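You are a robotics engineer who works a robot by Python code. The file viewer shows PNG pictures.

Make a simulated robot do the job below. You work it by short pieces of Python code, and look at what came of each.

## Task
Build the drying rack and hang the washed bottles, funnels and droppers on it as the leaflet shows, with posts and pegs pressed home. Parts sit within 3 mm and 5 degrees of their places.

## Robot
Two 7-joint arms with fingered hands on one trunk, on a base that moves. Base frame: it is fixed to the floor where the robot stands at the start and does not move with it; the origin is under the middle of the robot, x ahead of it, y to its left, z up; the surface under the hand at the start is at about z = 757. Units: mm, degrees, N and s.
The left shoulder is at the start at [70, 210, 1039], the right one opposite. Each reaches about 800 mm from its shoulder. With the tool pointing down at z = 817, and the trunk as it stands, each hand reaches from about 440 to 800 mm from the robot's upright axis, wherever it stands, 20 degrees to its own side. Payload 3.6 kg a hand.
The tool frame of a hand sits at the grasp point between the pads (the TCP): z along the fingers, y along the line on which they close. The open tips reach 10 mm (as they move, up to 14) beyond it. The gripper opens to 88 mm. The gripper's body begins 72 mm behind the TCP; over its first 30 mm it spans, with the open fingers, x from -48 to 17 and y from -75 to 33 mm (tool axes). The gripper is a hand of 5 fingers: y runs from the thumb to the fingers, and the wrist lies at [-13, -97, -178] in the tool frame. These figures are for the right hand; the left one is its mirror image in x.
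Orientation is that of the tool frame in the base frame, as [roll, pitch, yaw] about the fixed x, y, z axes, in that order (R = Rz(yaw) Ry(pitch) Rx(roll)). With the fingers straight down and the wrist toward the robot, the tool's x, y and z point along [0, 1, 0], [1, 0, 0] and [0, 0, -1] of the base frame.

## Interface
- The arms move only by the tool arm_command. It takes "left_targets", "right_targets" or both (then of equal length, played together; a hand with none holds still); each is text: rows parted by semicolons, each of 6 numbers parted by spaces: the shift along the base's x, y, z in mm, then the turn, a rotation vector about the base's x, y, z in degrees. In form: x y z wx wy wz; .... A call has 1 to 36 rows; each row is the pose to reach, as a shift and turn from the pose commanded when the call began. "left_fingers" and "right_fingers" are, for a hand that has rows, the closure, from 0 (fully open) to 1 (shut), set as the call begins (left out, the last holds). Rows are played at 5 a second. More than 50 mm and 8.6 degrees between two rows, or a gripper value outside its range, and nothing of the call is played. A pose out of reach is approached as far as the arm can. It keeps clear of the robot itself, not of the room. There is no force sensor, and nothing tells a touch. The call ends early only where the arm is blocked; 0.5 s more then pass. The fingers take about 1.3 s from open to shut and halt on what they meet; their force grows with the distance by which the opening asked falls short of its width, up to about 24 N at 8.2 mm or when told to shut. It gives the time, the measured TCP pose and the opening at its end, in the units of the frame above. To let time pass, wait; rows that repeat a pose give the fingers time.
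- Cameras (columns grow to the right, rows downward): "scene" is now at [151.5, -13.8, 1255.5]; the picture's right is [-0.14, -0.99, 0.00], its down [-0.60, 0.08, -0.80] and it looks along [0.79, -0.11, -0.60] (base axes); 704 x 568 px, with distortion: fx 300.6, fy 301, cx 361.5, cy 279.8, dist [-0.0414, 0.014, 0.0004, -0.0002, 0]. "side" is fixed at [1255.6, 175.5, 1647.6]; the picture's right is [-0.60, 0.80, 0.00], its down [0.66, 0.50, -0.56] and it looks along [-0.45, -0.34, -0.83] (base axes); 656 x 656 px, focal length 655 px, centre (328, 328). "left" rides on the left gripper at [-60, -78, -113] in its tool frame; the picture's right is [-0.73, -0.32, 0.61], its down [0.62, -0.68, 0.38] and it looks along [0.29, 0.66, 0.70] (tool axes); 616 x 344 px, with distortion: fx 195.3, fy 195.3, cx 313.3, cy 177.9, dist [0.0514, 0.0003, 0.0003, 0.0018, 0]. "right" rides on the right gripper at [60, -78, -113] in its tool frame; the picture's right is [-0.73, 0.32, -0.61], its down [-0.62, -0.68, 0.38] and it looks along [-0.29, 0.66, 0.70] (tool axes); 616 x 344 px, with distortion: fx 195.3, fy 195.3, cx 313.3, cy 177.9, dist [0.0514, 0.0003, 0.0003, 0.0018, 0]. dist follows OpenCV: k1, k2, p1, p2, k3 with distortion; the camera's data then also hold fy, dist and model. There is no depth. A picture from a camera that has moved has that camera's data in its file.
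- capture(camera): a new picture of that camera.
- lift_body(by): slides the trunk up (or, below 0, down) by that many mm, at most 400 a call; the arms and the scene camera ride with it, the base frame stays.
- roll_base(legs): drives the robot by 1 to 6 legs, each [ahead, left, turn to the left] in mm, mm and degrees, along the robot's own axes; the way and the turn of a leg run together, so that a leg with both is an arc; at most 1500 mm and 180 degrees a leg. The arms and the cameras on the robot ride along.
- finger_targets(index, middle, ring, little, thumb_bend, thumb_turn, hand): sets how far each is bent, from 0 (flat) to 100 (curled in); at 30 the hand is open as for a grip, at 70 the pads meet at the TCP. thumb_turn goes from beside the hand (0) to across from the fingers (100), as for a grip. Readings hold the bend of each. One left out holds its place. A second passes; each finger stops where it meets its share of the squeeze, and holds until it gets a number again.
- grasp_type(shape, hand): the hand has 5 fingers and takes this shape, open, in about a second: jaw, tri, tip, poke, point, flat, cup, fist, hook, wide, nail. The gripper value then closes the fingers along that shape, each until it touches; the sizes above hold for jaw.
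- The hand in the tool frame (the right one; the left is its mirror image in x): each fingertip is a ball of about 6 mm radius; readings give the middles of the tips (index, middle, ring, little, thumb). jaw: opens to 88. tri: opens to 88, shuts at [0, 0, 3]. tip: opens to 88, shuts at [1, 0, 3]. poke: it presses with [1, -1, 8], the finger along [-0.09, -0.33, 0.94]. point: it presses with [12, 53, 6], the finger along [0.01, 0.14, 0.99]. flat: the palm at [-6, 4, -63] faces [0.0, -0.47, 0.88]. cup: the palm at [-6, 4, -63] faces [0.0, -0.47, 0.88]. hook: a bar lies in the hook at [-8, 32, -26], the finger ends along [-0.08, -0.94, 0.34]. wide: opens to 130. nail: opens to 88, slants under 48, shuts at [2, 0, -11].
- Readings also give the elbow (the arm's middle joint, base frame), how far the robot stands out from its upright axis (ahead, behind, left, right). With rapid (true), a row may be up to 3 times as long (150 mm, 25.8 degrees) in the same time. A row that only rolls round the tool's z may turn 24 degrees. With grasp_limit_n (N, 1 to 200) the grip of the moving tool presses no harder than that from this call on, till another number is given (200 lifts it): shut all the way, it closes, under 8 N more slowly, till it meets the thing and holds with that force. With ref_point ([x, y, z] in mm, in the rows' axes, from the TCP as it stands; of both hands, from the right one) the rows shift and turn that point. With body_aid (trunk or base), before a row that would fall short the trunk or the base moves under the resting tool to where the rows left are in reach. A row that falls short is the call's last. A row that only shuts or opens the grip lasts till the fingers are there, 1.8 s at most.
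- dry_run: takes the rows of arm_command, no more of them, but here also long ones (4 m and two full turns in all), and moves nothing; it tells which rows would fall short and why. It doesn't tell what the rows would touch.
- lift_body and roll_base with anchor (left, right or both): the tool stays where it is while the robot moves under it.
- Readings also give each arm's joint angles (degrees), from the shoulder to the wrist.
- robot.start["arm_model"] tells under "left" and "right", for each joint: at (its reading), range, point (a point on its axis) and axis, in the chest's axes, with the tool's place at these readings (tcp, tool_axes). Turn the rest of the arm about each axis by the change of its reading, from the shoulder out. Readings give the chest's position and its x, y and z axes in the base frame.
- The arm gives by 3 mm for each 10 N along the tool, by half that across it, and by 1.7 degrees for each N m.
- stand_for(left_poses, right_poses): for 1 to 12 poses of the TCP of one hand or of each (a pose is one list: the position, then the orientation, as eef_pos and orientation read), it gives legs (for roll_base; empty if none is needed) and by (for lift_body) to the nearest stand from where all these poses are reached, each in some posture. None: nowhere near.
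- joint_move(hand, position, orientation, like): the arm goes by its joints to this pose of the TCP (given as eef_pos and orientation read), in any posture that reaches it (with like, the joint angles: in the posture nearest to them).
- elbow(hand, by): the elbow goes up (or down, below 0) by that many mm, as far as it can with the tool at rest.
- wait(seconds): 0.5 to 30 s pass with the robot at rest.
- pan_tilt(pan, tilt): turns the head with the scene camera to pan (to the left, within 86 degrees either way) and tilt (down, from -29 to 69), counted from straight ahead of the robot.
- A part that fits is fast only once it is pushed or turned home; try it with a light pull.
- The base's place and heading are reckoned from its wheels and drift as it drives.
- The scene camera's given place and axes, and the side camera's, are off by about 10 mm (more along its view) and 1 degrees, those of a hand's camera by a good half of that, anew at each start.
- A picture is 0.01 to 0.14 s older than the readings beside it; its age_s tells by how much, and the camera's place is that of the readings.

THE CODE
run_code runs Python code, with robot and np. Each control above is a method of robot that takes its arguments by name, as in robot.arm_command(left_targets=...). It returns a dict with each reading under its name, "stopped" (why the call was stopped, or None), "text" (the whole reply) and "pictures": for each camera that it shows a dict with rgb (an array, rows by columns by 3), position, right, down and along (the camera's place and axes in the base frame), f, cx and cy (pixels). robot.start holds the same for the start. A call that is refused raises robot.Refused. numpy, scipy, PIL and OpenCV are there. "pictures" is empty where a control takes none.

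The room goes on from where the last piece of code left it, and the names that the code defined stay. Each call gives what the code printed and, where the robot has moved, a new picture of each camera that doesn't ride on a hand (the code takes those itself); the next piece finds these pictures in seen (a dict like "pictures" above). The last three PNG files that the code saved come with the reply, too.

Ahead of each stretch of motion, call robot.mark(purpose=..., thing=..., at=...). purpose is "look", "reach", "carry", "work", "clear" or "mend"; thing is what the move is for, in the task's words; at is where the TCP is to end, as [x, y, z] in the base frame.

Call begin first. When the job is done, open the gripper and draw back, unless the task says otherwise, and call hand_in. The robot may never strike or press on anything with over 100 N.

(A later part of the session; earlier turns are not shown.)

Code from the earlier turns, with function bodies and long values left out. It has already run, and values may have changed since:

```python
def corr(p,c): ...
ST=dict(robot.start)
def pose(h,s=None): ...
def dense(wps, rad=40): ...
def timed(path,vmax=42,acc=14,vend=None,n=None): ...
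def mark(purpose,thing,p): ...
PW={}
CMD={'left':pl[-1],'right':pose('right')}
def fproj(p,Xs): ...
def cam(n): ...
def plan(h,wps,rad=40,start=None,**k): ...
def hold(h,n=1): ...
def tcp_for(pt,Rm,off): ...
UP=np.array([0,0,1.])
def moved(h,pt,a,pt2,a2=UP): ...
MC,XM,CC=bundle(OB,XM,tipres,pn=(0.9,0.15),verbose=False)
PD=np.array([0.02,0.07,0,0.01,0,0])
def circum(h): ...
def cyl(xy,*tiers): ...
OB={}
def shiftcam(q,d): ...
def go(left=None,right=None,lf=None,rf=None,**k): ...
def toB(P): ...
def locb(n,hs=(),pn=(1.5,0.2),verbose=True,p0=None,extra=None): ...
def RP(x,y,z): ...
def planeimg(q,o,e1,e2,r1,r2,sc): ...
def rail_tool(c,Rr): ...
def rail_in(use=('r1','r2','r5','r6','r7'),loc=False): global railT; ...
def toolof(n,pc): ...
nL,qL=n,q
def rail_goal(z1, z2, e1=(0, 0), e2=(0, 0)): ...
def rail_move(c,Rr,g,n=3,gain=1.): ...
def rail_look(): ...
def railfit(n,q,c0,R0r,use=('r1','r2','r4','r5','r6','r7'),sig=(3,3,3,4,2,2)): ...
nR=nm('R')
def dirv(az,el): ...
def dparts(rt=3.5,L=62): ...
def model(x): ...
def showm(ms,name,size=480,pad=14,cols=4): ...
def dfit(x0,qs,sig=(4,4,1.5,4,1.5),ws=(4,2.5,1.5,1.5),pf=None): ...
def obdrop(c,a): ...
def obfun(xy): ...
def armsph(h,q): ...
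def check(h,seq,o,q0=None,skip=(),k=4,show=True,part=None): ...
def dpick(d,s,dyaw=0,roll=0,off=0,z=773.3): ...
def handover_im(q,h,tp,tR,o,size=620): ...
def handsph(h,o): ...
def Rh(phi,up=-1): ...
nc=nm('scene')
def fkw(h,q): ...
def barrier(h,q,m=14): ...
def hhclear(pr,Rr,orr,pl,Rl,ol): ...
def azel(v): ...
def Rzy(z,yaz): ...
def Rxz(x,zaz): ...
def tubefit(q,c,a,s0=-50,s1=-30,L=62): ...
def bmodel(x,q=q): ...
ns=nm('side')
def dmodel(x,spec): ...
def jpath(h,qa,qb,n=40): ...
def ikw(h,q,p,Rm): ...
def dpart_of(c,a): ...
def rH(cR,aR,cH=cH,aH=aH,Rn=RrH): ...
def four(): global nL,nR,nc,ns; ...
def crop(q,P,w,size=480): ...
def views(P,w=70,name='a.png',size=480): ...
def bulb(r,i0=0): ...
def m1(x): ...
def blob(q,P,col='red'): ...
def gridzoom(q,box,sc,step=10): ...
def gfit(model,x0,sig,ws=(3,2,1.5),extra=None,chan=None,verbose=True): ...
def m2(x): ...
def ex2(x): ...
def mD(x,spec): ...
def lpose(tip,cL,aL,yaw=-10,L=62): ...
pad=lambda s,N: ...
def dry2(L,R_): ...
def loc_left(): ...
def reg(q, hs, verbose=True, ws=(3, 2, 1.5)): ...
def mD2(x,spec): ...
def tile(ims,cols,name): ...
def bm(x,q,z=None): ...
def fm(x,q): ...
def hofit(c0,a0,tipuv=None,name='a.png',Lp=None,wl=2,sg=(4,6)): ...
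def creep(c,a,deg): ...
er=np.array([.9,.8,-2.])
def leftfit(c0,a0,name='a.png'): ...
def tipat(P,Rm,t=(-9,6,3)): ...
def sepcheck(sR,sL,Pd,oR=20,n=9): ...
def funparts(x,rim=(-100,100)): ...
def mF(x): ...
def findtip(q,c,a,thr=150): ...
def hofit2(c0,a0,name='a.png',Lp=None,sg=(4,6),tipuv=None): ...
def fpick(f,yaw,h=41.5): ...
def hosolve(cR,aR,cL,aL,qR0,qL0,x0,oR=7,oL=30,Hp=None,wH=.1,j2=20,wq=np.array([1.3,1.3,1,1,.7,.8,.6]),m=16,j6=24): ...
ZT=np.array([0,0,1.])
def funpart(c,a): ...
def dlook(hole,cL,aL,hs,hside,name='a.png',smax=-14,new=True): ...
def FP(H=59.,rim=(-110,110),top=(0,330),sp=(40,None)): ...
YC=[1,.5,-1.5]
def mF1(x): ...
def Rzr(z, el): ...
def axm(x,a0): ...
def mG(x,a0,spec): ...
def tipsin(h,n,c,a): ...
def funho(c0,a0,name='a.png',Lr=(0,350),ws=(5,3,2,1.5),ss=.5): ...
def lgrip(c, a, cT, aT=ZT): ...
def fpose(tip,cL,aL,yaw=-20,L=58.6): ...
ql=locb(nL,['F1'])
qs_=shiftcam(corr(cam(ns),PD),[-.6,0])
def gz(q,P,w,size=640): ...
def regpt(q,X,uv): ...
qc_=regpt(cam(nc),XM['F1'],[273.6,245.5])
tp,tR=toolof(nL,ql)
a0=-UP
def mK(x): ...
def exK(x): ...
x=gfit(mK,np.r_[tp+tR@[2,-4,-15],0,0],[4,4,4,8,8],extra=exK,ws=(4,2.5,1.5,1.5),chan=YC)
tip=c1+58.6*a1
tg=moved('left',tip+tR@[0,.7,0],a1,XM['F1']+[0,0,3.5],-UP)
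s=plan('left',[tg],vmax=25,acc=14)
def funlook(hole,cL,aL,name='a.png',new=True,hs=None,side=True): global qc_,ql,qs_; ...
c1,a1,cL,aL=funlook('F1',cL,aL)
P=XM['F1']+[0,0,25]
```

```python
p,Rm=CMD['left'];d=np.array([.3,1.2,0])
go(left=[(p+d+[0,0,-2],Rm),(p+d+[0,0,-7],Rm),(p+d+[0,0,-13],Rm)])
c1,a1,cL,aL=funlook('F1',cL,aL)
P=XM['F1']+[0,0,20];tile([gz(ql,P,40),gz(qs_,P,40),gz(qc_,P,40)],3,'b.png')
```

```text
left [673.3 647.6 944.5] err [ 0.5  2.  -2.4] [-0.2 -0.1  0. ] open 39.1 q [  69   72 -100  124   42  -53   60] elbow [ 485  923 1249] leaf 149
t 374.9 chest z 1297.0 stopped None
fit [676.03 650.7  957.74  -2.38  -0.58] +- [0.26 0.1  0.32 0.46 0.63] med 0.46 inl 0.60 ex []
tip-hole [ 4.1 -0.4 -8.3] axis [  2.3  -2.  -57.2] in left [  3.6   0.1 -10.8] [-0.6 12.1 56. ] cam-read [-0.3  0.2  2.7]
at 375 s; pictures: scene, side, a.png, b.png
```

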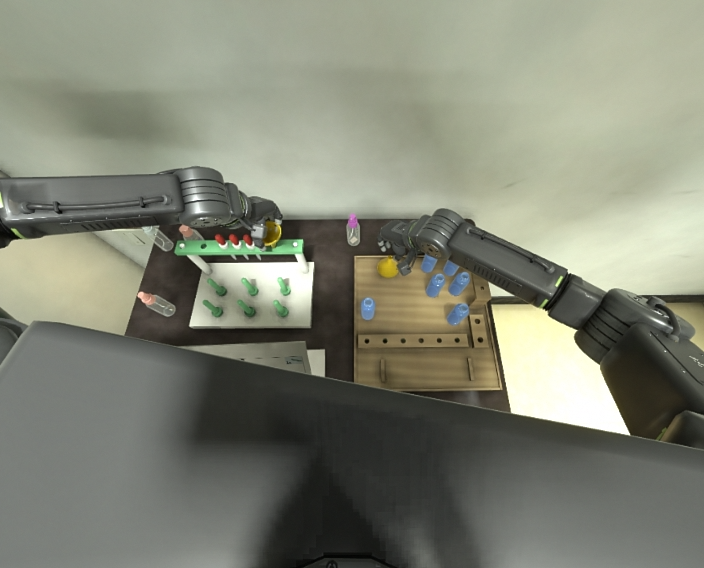

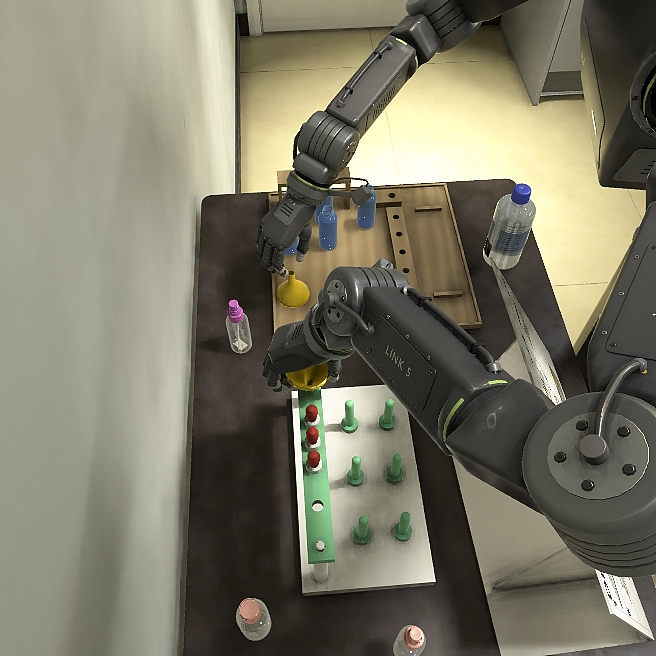

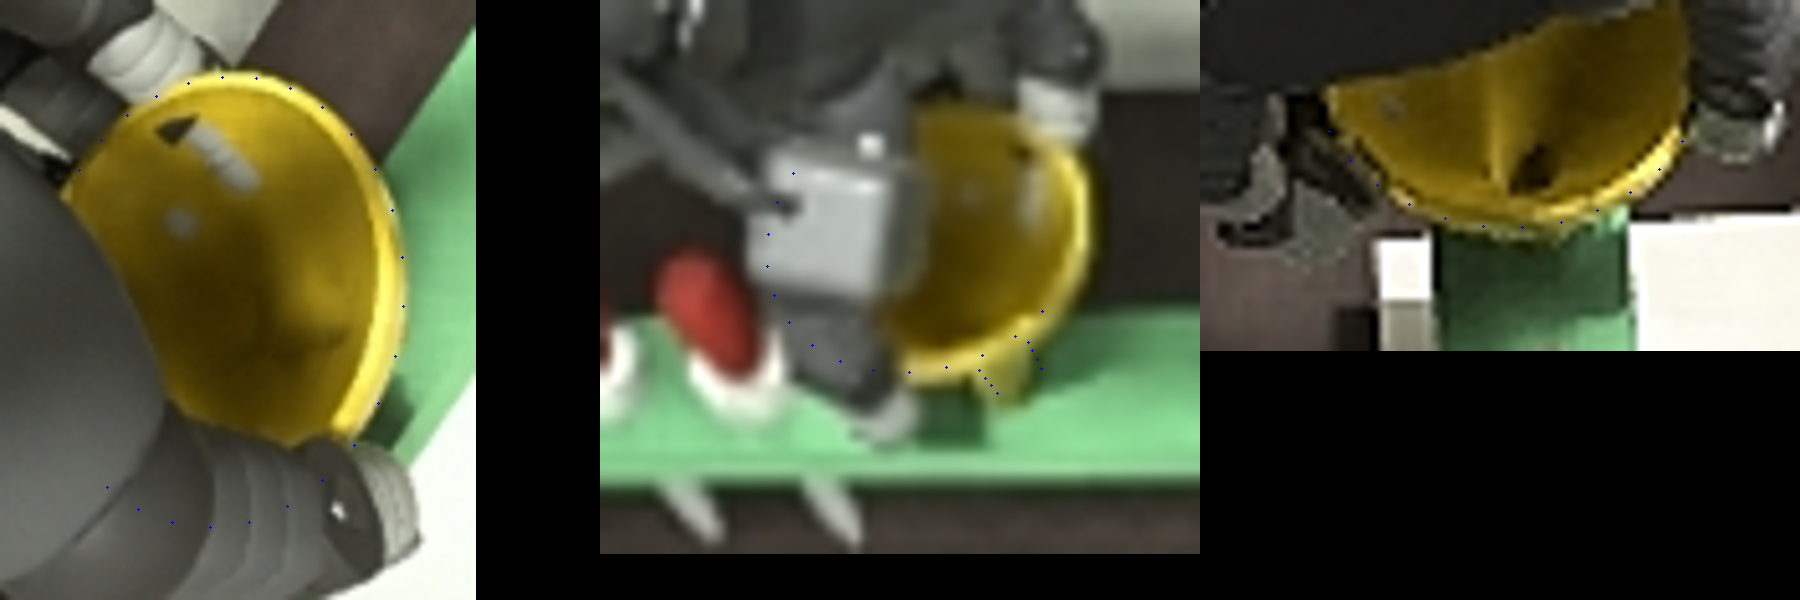

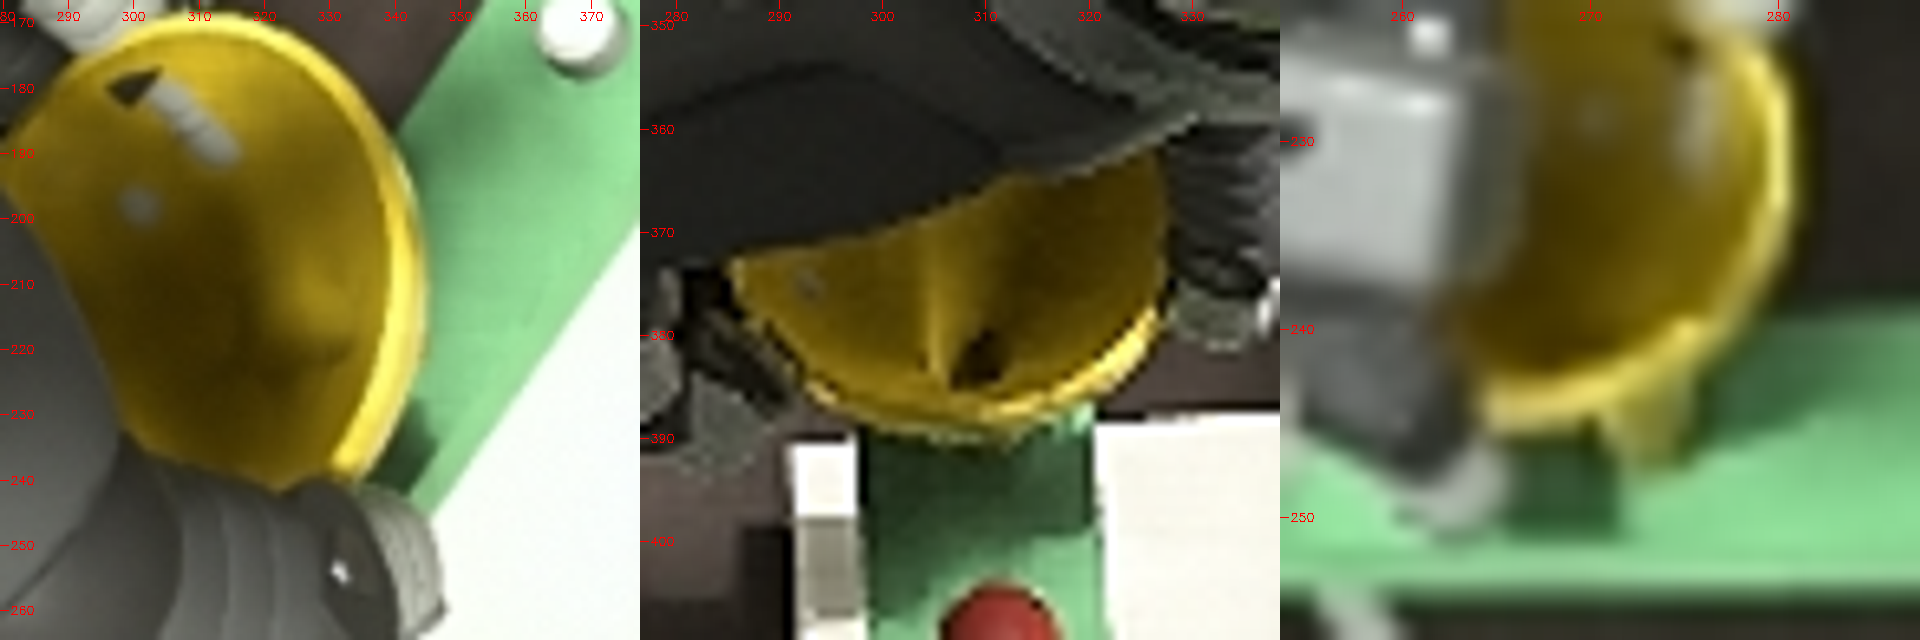

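```python
p,Rm=CMD['left'];cL=np.array([2.4,-1.8,-13.7]);aL=np.array([-.5,9.9,56.4])/57.3;aL/=np.linalg.norm(aL)
go(left=[(p+[0,0,-5],Rm),(p+[0,0,-10],Rm),(p+[0,0,-13],Rm),(p+[0,0,-14.5],Rm)])
c1,a1,_,_=funlook('F1',cL,aL,hs=['D2'])
print(ST['left_fingertips'])
P=XM['F1']+[0,0,15];tile([gz(ql,P,45),gz(qs_,P,45),gz(qc_,P,45)],3,'b.png')
```

```text
left [672.8 648.1 928.9] err [ 0.1  2.6 -3.5] [-0.2 -0.1  0. ] open 39.0 q [  67   71 -100  123   39  -51   62] elbow [ 485  920 1243] leaf 141
t 376.1 chest z 1297.0 stopped None
fit [675.   650.12 942.11   0.09  -1.15] +- [0.23 0.1  0.29 0.41 0.57] med 0.23 inl 0.79 ex []
tip-hole [  0.7  -1.4 -23.9] axis [ -0.1  -2.5 -57.2] in left [  3.2  -0.8 -12.6] [-1.6 10.1 56.4] cam-read [-0.2 -0.7  0.7]
[[-5.9, 22.6, 2.5], [9.5, 24.1, 3.2], [23.0, 21.7, -1.5], [36.4, 20.4, -10.2], [0.4, -29.9, 1.9]]
at 376 s; pictures: scene, side, a.png, b.png
```

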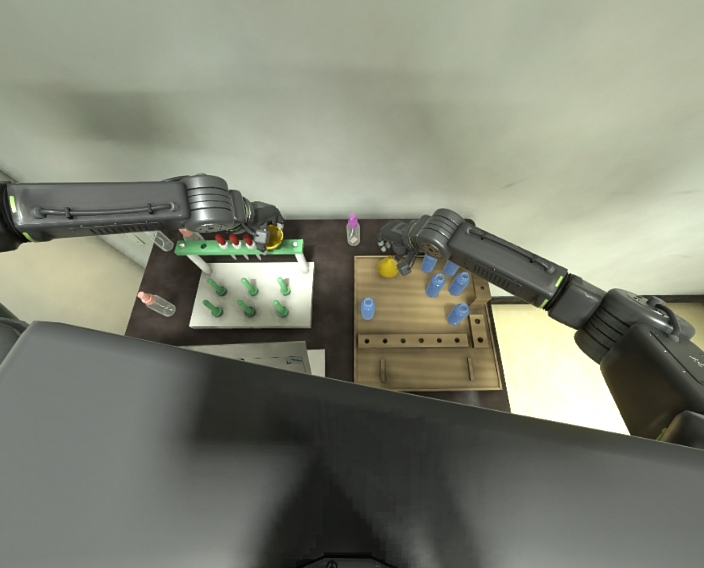

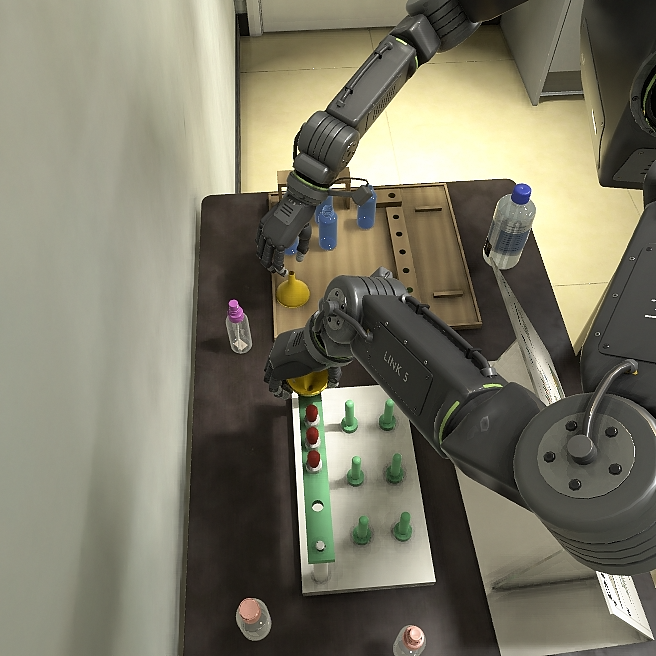

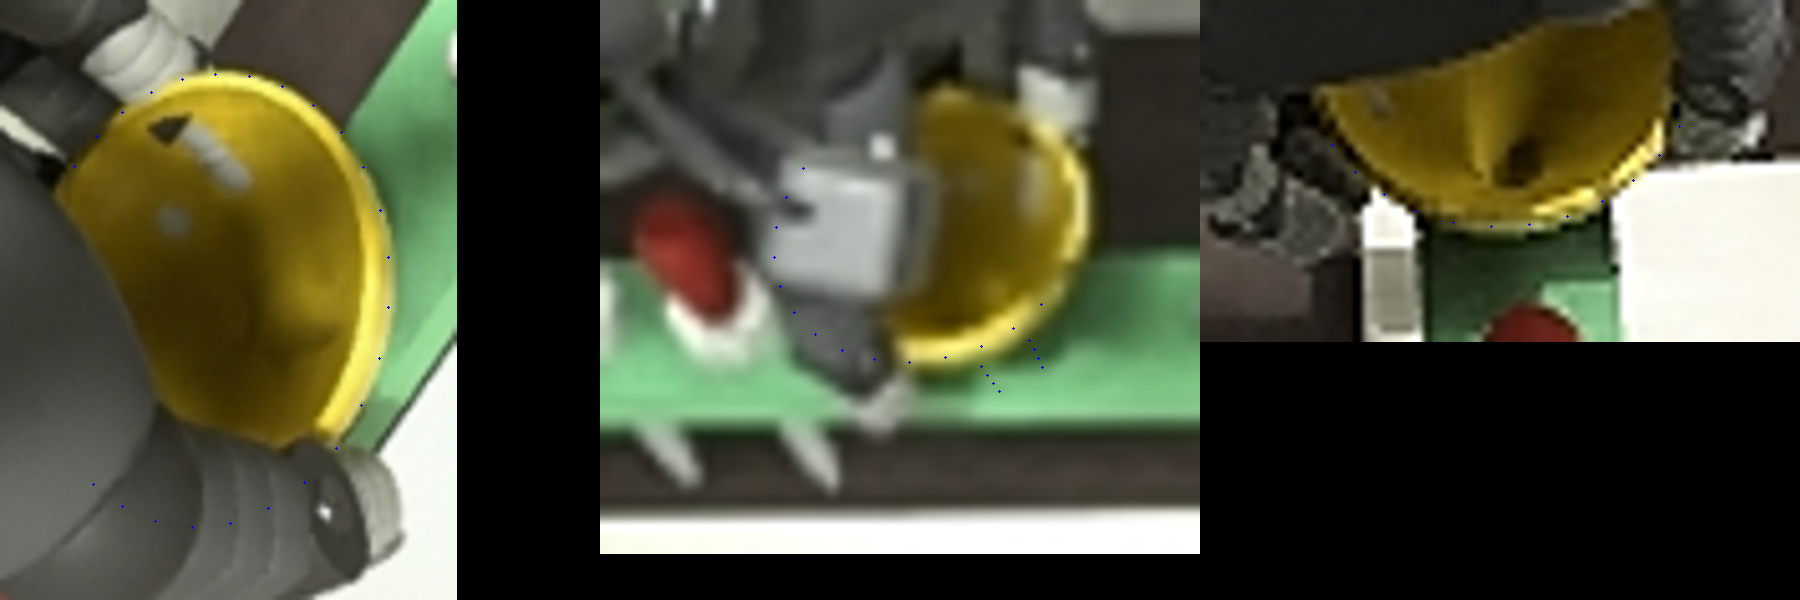

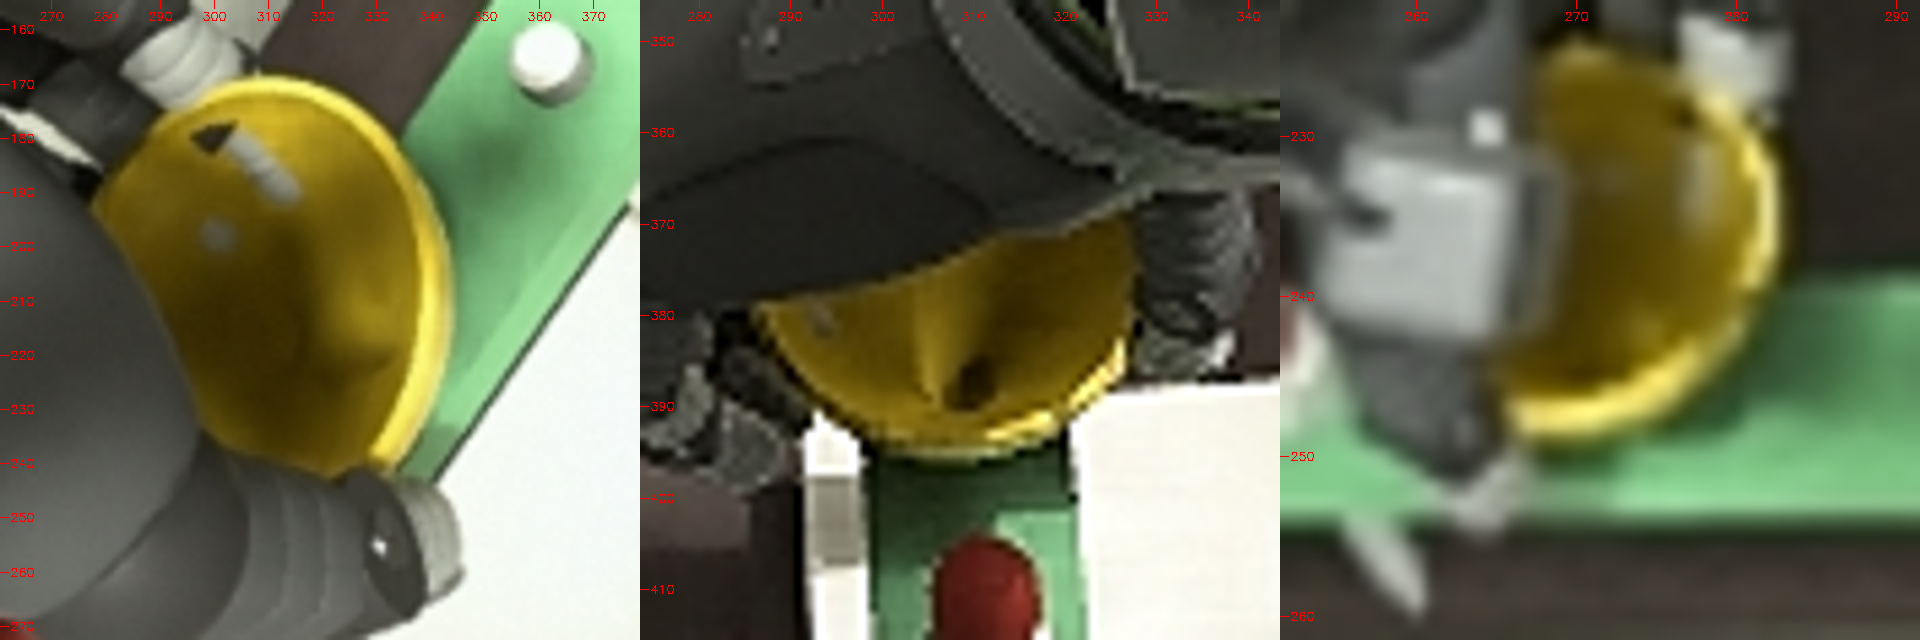

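```python
mark('clear','funnel',CMD['left'][0]+[0,0,70])
go(left=hold('left',1),lf=0.14)
c1,a1,_,_=funlook('F1',cL,aL,hs=['D2'])
print(ST['left_fingertips'])
qr=cam(nR);tp,tR=toolof(nR,qr)
def mF1(x): return [(qr,x[:3],UP,FP(x[3]))]
xf=gfit(mF1,[*XM['f2'][:2],765,58.6],[3,3,2,.5],ws=(4,2.5,1.5,1.5),chan=YC);showm(mF1(xf),'b.png',600)
print('tool',tp,'in tool',tR.T@(xf[:3]-tp))
```

```text
left [672.9 648.1 928.9] err [ 0.2  2.5 -3.5] [-0.2 -0.1  0. ] open 76.3 q [  67   71 -100  123   39  -51   62] elbow [ 485  920 1243] leaf 141
t 377.5 chest z 1297.0 stopped None
fit [674.68 650.43 940.94  -0.86  -1.16] +- [0.2  0.1  0.28 0.42 0.6 ] med 0.29 inl 0.76 ex []
tip-hole [  1.3  -1.2 -25.1] axis [  0.9  -2.6 -57.2] in left [  3.4  -1.  -11.6] [-1.4 11.  56.2] cam-read [-0.3 -0.6  0.5]
[[-5.1, 43.8, 4.2], [8.9, 43.7, 4.1], [22.9, 43.9, -0.3], [36.2, 43.1, -13.1], [0.0, -45.4, 2.1]]
fit [691.71 387.87 766.43  58.41] +- [0.25 0.07 0.61 0.35] med 0.12 inl 0.85 ex []
tool [690.9 389.5 847.5] in tool [-1.6 -0.1 81.1]
at 378 s; pictures: scene, side, a.png, b.png
```

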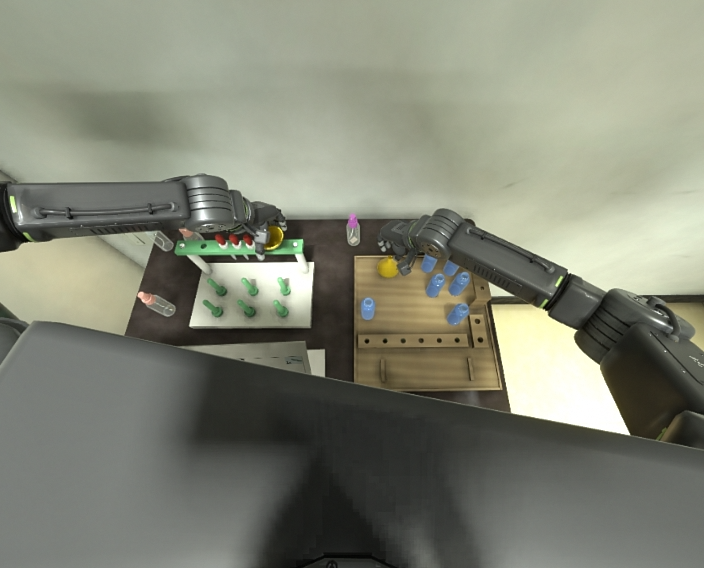

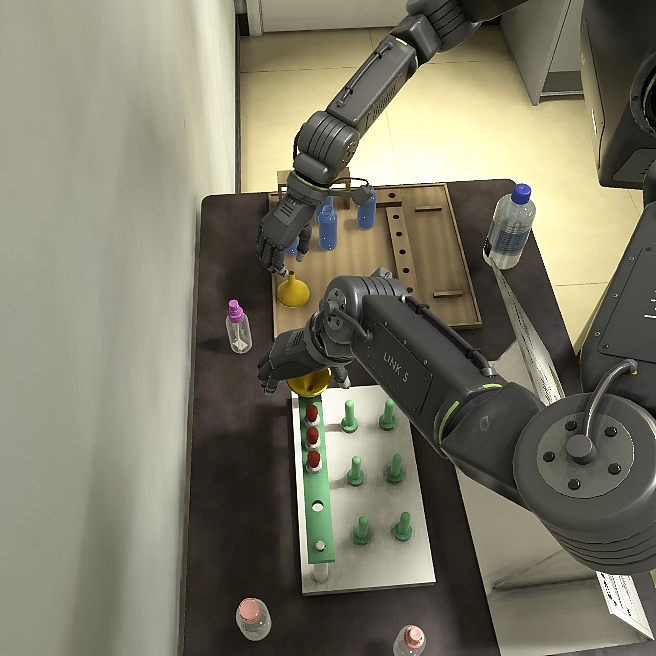

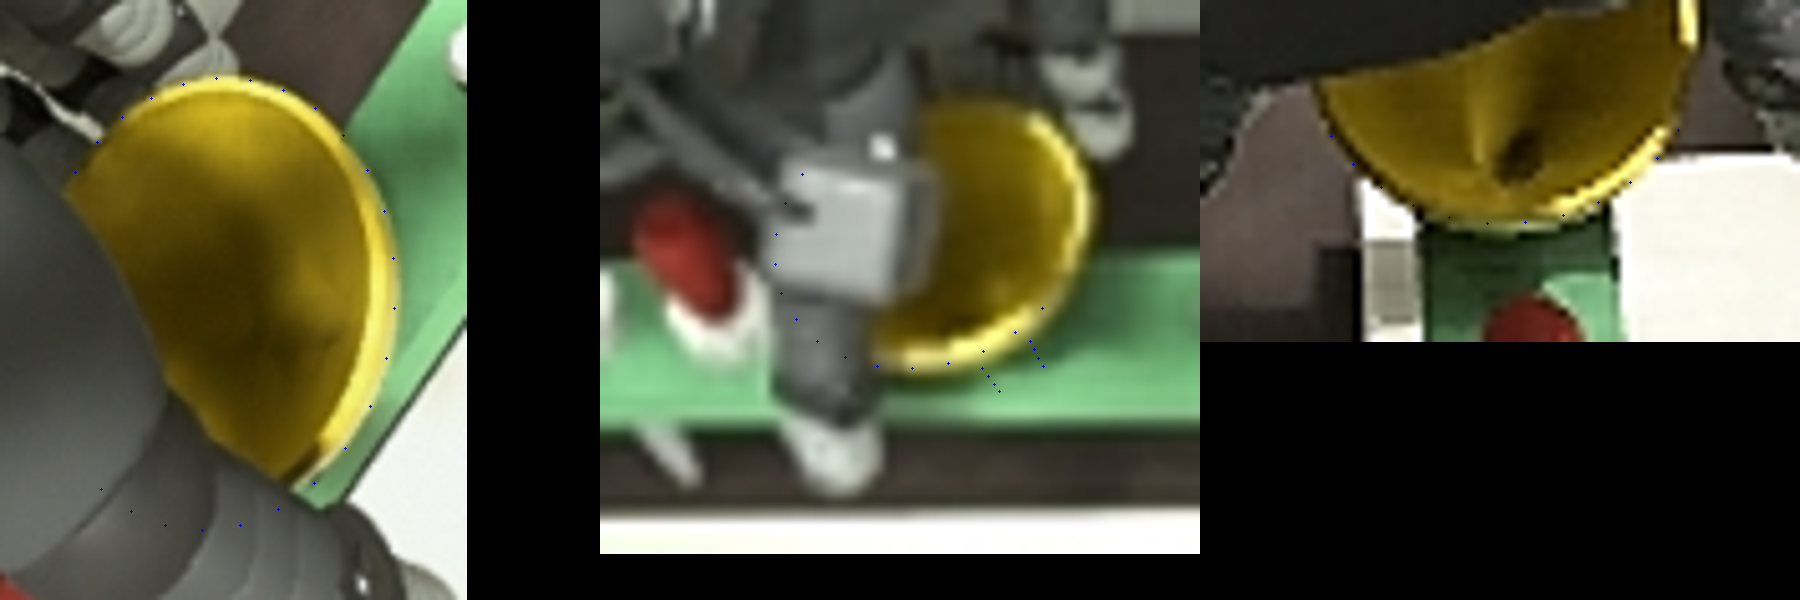

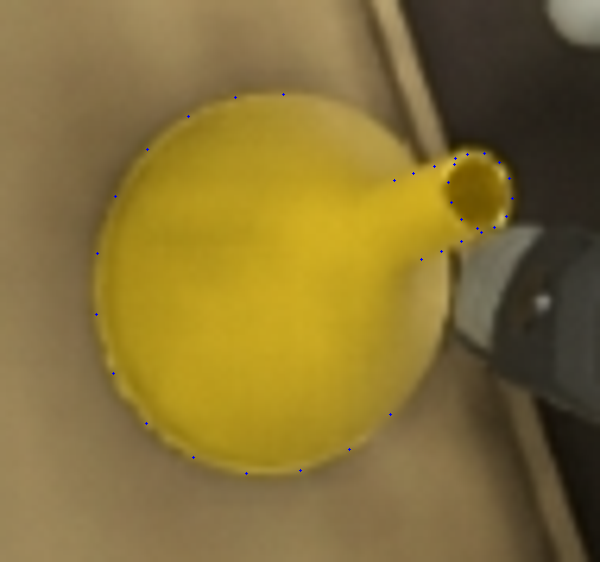

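```python
def obfunup(xy): return cyl(xy,(5.5,882,907),(11,907,914),(16,914,921),(21,921,928),(26,928,935),(29,935,942))
OB['F1']=obfunup(XM['F1'])
p,Rm=CMD['right'];d=np.array([-1.6,-.1,81.3])-[-2.2,.3,44.2];tg=p+Rm@d+[0,0,-1.]
s=plan('right',[(tg+[0,0,22],Rm),(tg,Rm)],vmax=18,acc=8,rad=10);check('right',s,24,skip=('f2',))
pl0,Rl0=CMD['left'];sl=timed(dense([CMD['left'],(pl0+[0,0,65],Rl0)]),n=max(6,len(s)));check('left',sl,76)
pr0=pose('right')[0]
mark('reach','funnel',tg)
go(left=sl,right=s)
e=Rm.T@(pose('right')[0]-pr0)-d;print('err in tool',e)
four();qr=cam(nR);tp,tR=toolof(nR,qr);c0=tp+tR@(np.array([-2.2,.3,44.2])-e)
def mF1(x): return [(qr,x[:3],UP,[('c',0.8,28.7,-100,60,14),('s',50,5.2,56,4.9,3),('c',58.6,4.8,-60,150,8)])]
xf=gfit(mF1,c0,[2,2,1],ws=(3,2,1.5),chan=YC);it=tR.T@(xf[:3]-tp);print('in tool',it)
assert np.abs(it-[-2.2,.3,44.5]).max()<2.2
go(right=hold('right',1),rf=1.0,grasp_limit_n=7)
print(ST['right_fingertips'],circum('right'));four();views(xf[:3]+[0,0,30],50)
```

```text
right n 5 fails [] step 2 spray:60 b5:60 b4:67 arm-b4:72 | q [ 42  23 -79  81  39 -39  14] J6 -44.0 -39.0 elbow [ 428.  124. 1082.]
left n 6 fails [] step 3 F1:7 rail:22 P1:35 D1:41 | q [ 75  75 -96 129  51 -59  57] J6 -59.0 -52.0 elbow [ 480.  930. 1265.]
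left [672.1 645.5 996.1] err [-0.6 -0.1 -1.3] [-0.2 -0.1  0. ] open 76.3 q [ 74  76 -95 130  50 -59  56] elbow [ 475  932 1263] leaf 170
right [689.  389.  809.8] err [-2.4 -1.1 -0.3] [-0.1  0.   0.2] open 23.2 q [ 42  23 -78  82  38 -40  14] elbow [ 424  121 1079] leaf 225
t 379.1 chest z 1297.0 stopped None
err in tool [ 1.5 -2.  -0.3]
fit [692.47 388.36 765.  ] +- [0.18 0.08 0.3 ] med 0.20 inl 0.71 ex []
in tool [-3.2  0.4 44.3]
right [689. 389. 810.] err [-2.4 -1.1 -0.1] [-0.1  0.   0.2] open 3.4 q [ 42  23 -78  82  38 -40  14] elbow [ 424  121 1079] leaf 225
t 380.7 chest z 1297.0 stopped None
[[4.7, 7.4, 2.9], [-10.0, 8.2, 4.7], [-23.5, 1.9, 0.7], [-35.7, 3.9, -9.7], [0.6, -8.0, 3.1]] (array([-3. ,  1.2]), np.float64(9.888607973098573))
at 381 s; pictures: scene, side, a.png
```

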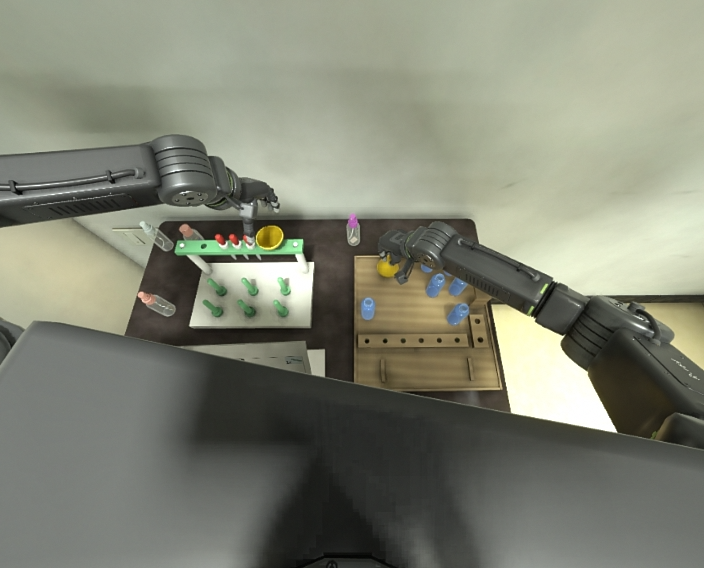

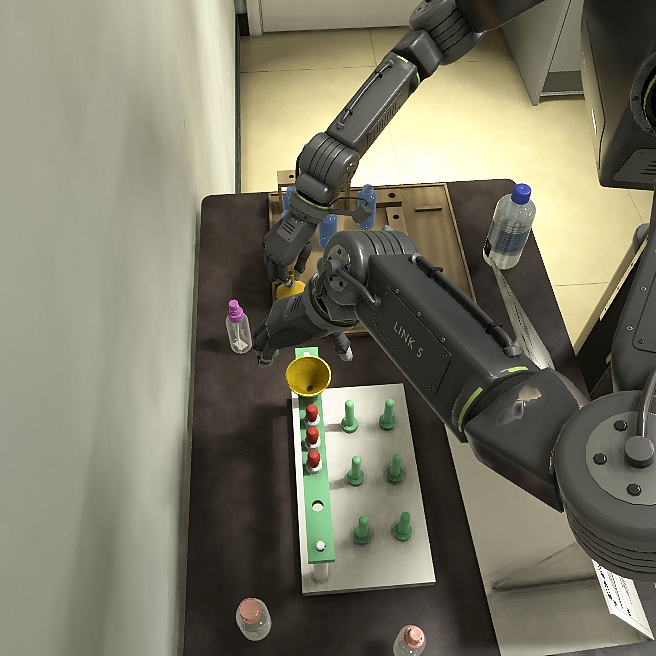

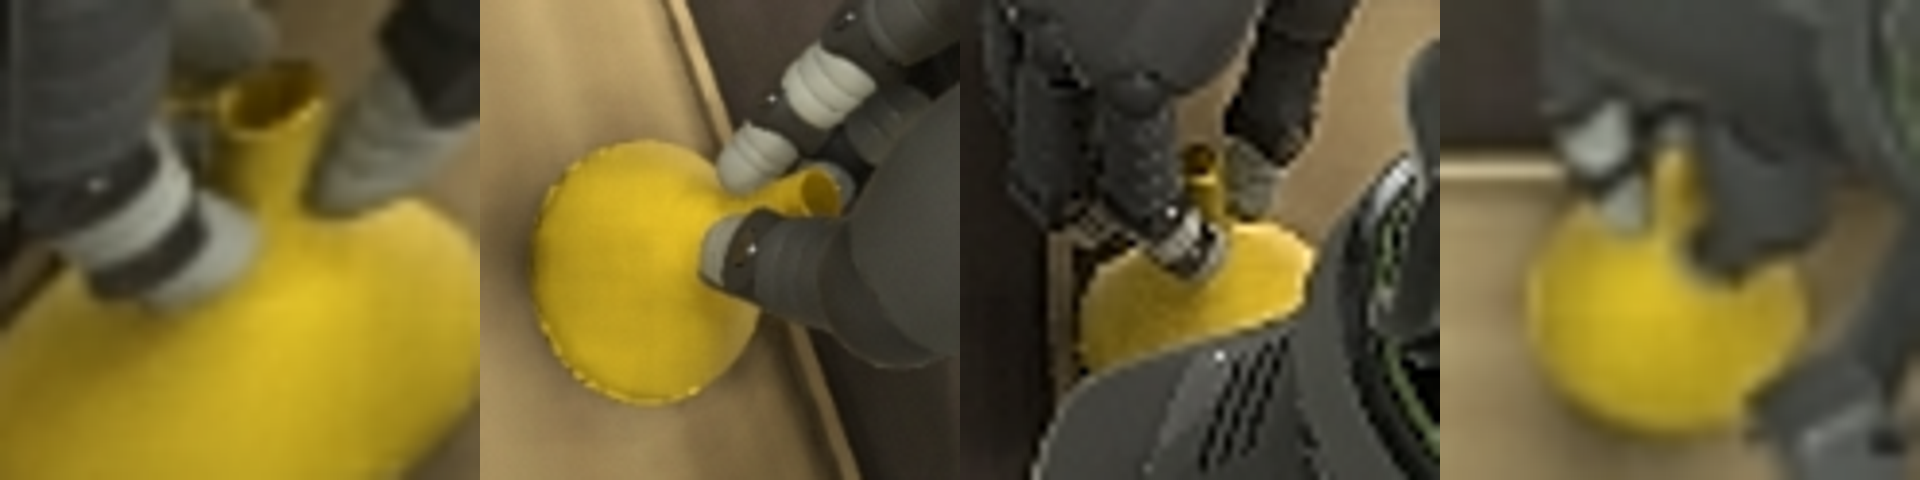

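```python
OB.pop('f2',None);p0,R0=CMD['right'];cRf=np.array([-3,1.,44.5]);cLf=np.array([4.7,0,-7.])
zH=dirv(84,14);cH=np.array([628,510,1015.])
RH_=Rzr(zH,-47);pH=tcp_for(cH,RH_,cRf);RlH=Rzr(-zH,-62);plH=tcp_for(cH,RlH,cLf)
s=plan('right',[(p0+[-2,0,30],R0),(p0+[-12,12,115],R0),(pH,RH_)],rad=[10,50]);check('right',s,8,part=funpart(cRf,-ZT),k=3)
sl=timed(dense([CMD['left'],(plH+zH*32-er,RlH)],40),n=18);sl=hold('left',len(s)-18)+sl;q=check('left',sl,76,k=3)
print('hh',min(hhclear(a[0],a[1],5,b[0],b[1],76).min() for a,b in zip(s,sl)))
Pd=funpart(cRf,-ZT);S=handsph('left',76)
print('part-left',min((np.linalg.norm((a[0]+Pd[:,:3]@a[1].T)[:,None]-(b[0]+S[:,:3]@b[1].T)[None],axis=2)-Pd[:,3][:,None]-S[:,3][None]).min() for a,b in zip(s,sl)));dry2(sl,s)
```

```text
right n 23 fails [] step 7 part-b5:56 b5:63 spray:66 | q [ 10  28 -46 109  74 -28  88] J6 -56.0 -28.0 elbow [ 293.  117. 1024.]
left n 23 fails [] step 7 F1:27 P1:54 rail:58 | q [ 60  76 -91 129  72 -28 130] J6 -59.0 -28.0 elbow [ 465.  934. 1245.]
hh 58.18875127097982
part-left 18.947440256753517
DRY: every row is in reach
at 381 s; pictures: scene, side
```

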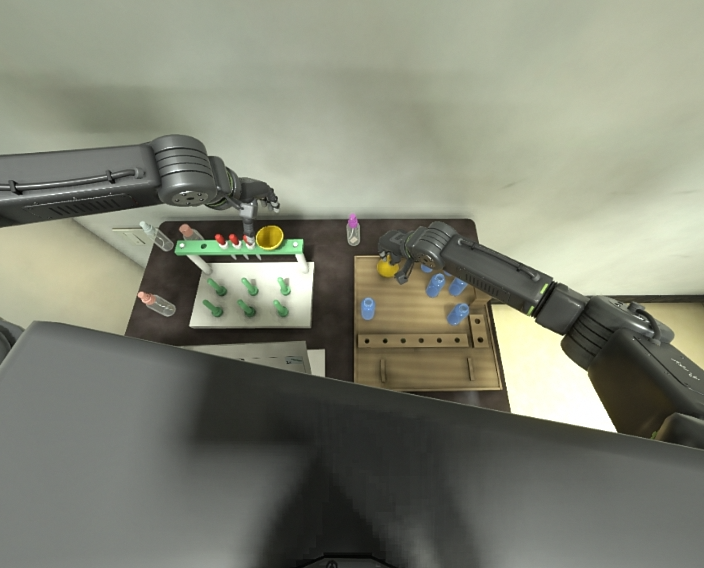

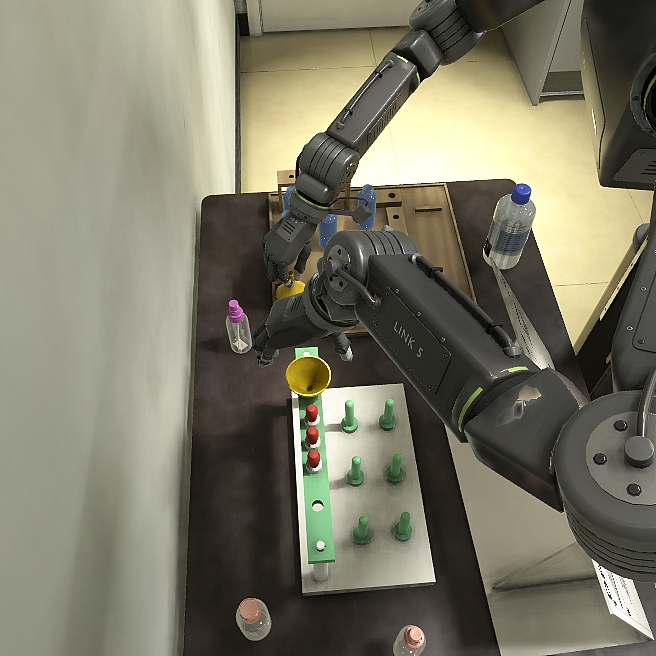

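```python
mark('carry','funnel',pH)
go(left=sl,right=s)
four();print(ST['right_fingertips'])
tp,tR=toolof(nR,cam(nR));c1,a1=funho(tp+tR@cRf,-tR[:,2],ws=(4,3,2,1.5),ss=1.)
```

```text
left [ 633.7  534.3 1022.5] err [ 0.   2.  -2.7] [-0.   0.2 -0.3] open 76.3 q [ 59  76 -90 129  73 -27 129] elbow [ 461  930 1246] leaf 135
right [ 626.   465.3 1007.1] err [ 1.1 -1.   0.2] [0.2 0.1 0.2] open 2.4 q [ 10  28 -46 109  75 -28  87] elbow [ 294  114 1023] leaf 205
t 385.7 chest z 1299.0 stopped None
[[4.8, 7.5, 2.6], [-10.6, 8.9, 3.7], [-23.5, 1.9, 0.7], [-35.7, 3.9, -9.7], [0.2, -6.5, 3.3]]
fit [ 628.57  512.13 1016.15    3.29    0.6     0.      0.     -2.4    -0.52   -0.13    1.18] +- [0.1  0.26 0.27 0.27 0.17] med 0.34 inl 0.66 ex []
R417 in tool [-1.4  0.7 47.1] [-1.8  2.8]
L416 in tool [ 1.7 -1.4 24.4] [0.8 3.3]
at 386 s; pictures: scene, side, a.png
```

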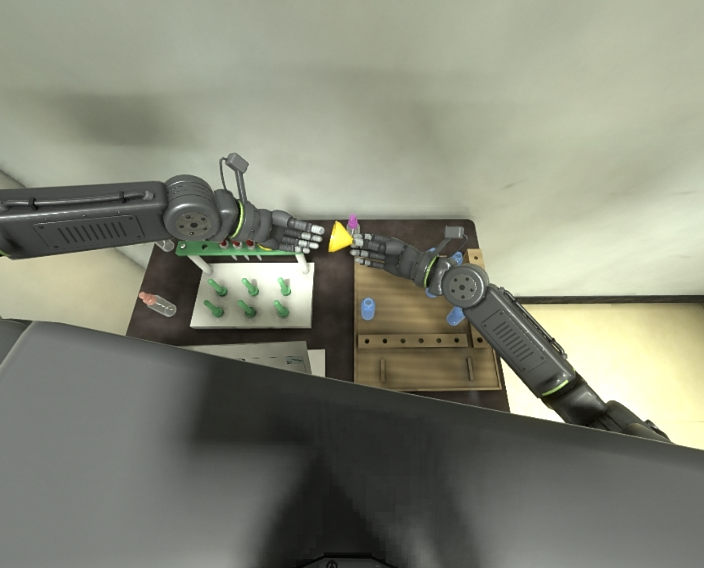

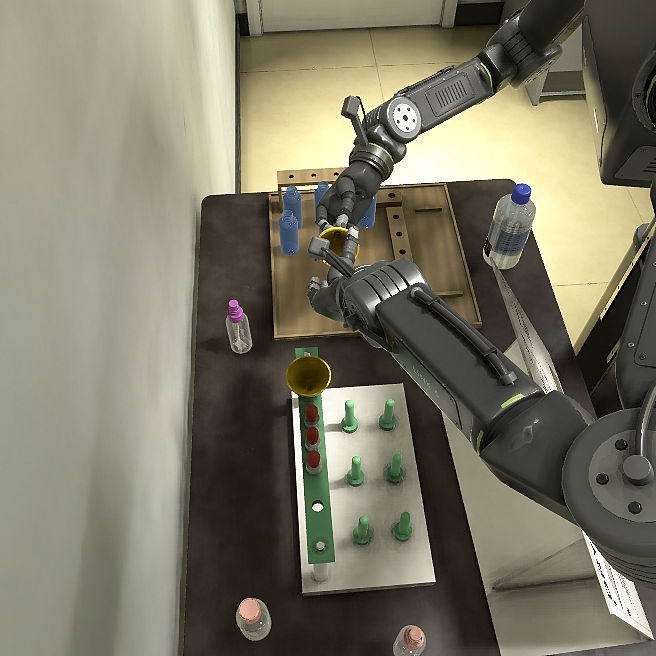

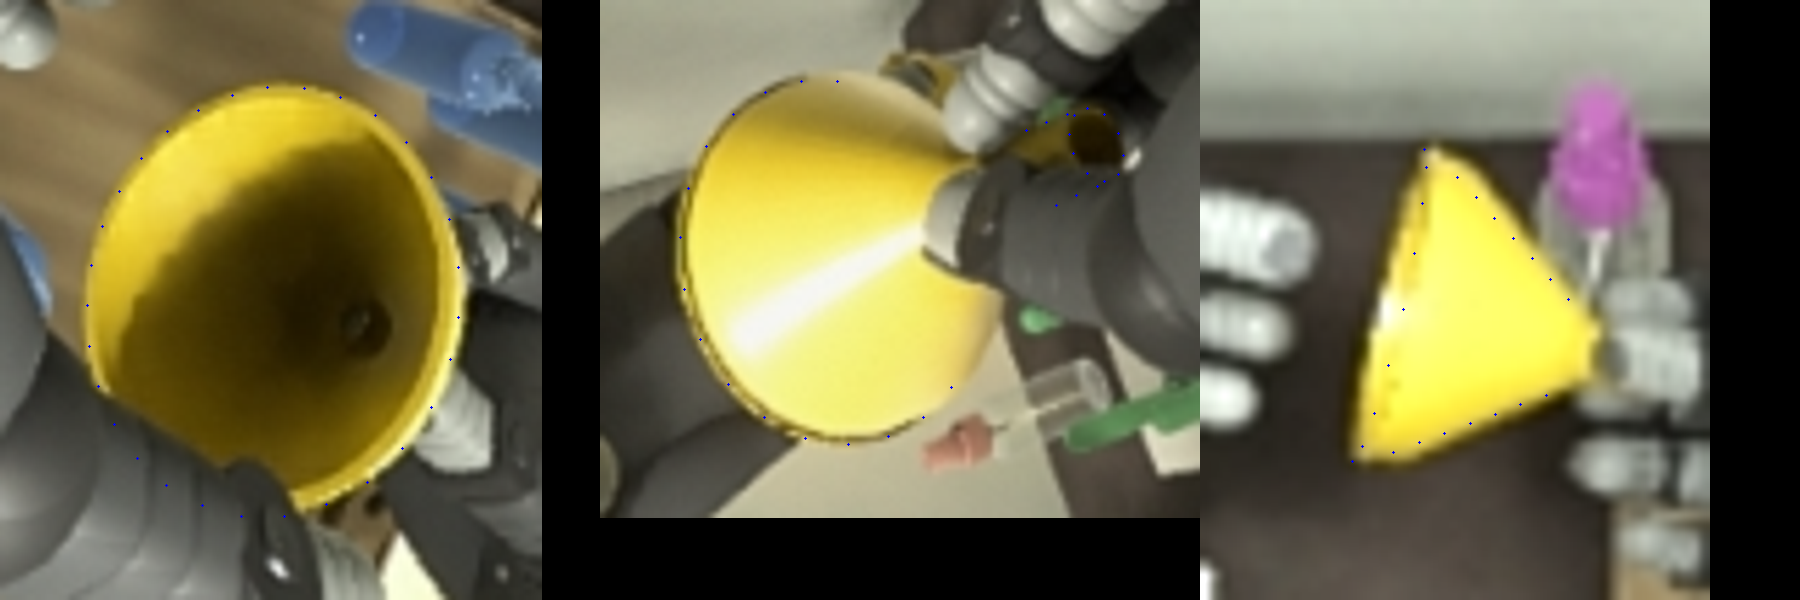

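```python
tp,tR=toolof(nL,cam(nL));am=(a1+tR[:,2]);am/=np.linalg.norm(am)
tg=lgrip(c1,am,np.array([4.7,0,-8.]))
s=plan('left',[(tg[0]-am*18,tg[1]),tg],vmax=18,acc=8,rad=8)
mark('reach','funnel',tg[0])
go(left=s)
four();c1,a1=funho(c1,a1,ws=(3,2,1.5),ss=1.);tipsin('left',nL,c1,a1)
tp,tR=toolof(nL,cam(nL));it=tR.T@(c1-tp)
assert it[2]<-5 and abs(it[1])<3 and abs(it[0]-4.7)<3
go(left=hold('left',1),lf=1.0,grasp_limit_n=6)
print(ST['left_fingertips'],circum('left'))
four();c1,a1=funho(c1,a1,ws=(3,2,1.5),ss=1.);tipsin('left',nL,c1,a1);views(c1,60,'b.png')
```

```text
left [ 632.3  502.6 1017.1] err [-0.   2.3 -2.6] [-0.2 -0.1  0.1] open 76.3 q [ 57  70 -88 130  59 -32 143] elbow [ 485  916 1227] leaf 130
t 387.0 chest z 1299.0 stopped None
fit [ 628.31  510.29 1014.3    -2.67   -0.63    0.      0.     -1.27   -0.7     0.38    2.31] +- [0.12 0.34 0.48 0.27 0.16] med 0.29 inl 0.64 ex []
R421 in tool [-2.1  1.7 44.9] [-0.5  0.4]
L420 in tool [ 5.3  1.7 -7.7] [-0.1 -0.9]
left h [11.3 11.2  6.8 -5.8 10.6] r [43.6 42.4 46.6 52.4 47.2]
left [ 631.5  500.6 1017.2] err [-0.8  0.4 -2.5] [-0.1 -0.2 -0. ] open 48.1 q [ 57  70 -88 130  59 -32 144] elbow [ 481  916 1230] leaf 130
t 388.6 chest z 1299.0 stopped None
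[[-5.1, 29.9, 3.3], [10.0, 29.1, 4.6], [23.6, 24.4, 0.3], [35.9, 25.7, -9.3], [-0.4, -30.9, 3.3]] (array([ 0.9, -0.2]), np.float64(30.706756392688504))
fit [ 630.19  510.82 1015.18    0.38   -1.      0.      0.     -1.87   -1.42   -0.17    1.52] +- [0.13 0.36 0.52 0.28 0.16] med 0.31 inl 0.74 ex []
R425 in tool [-0.3  2.3 45.8] [-1.5  0. ]
L424 in tool [ 5.1  1.3 -8.7] [ 1.  -1.1]
left h [11.2 12.8  8.9 -0.5 12.5] r [30.6 28.5 29.7 39.3 32.5]
at 389 s; pictures: scene, side, a.png, b.png
```

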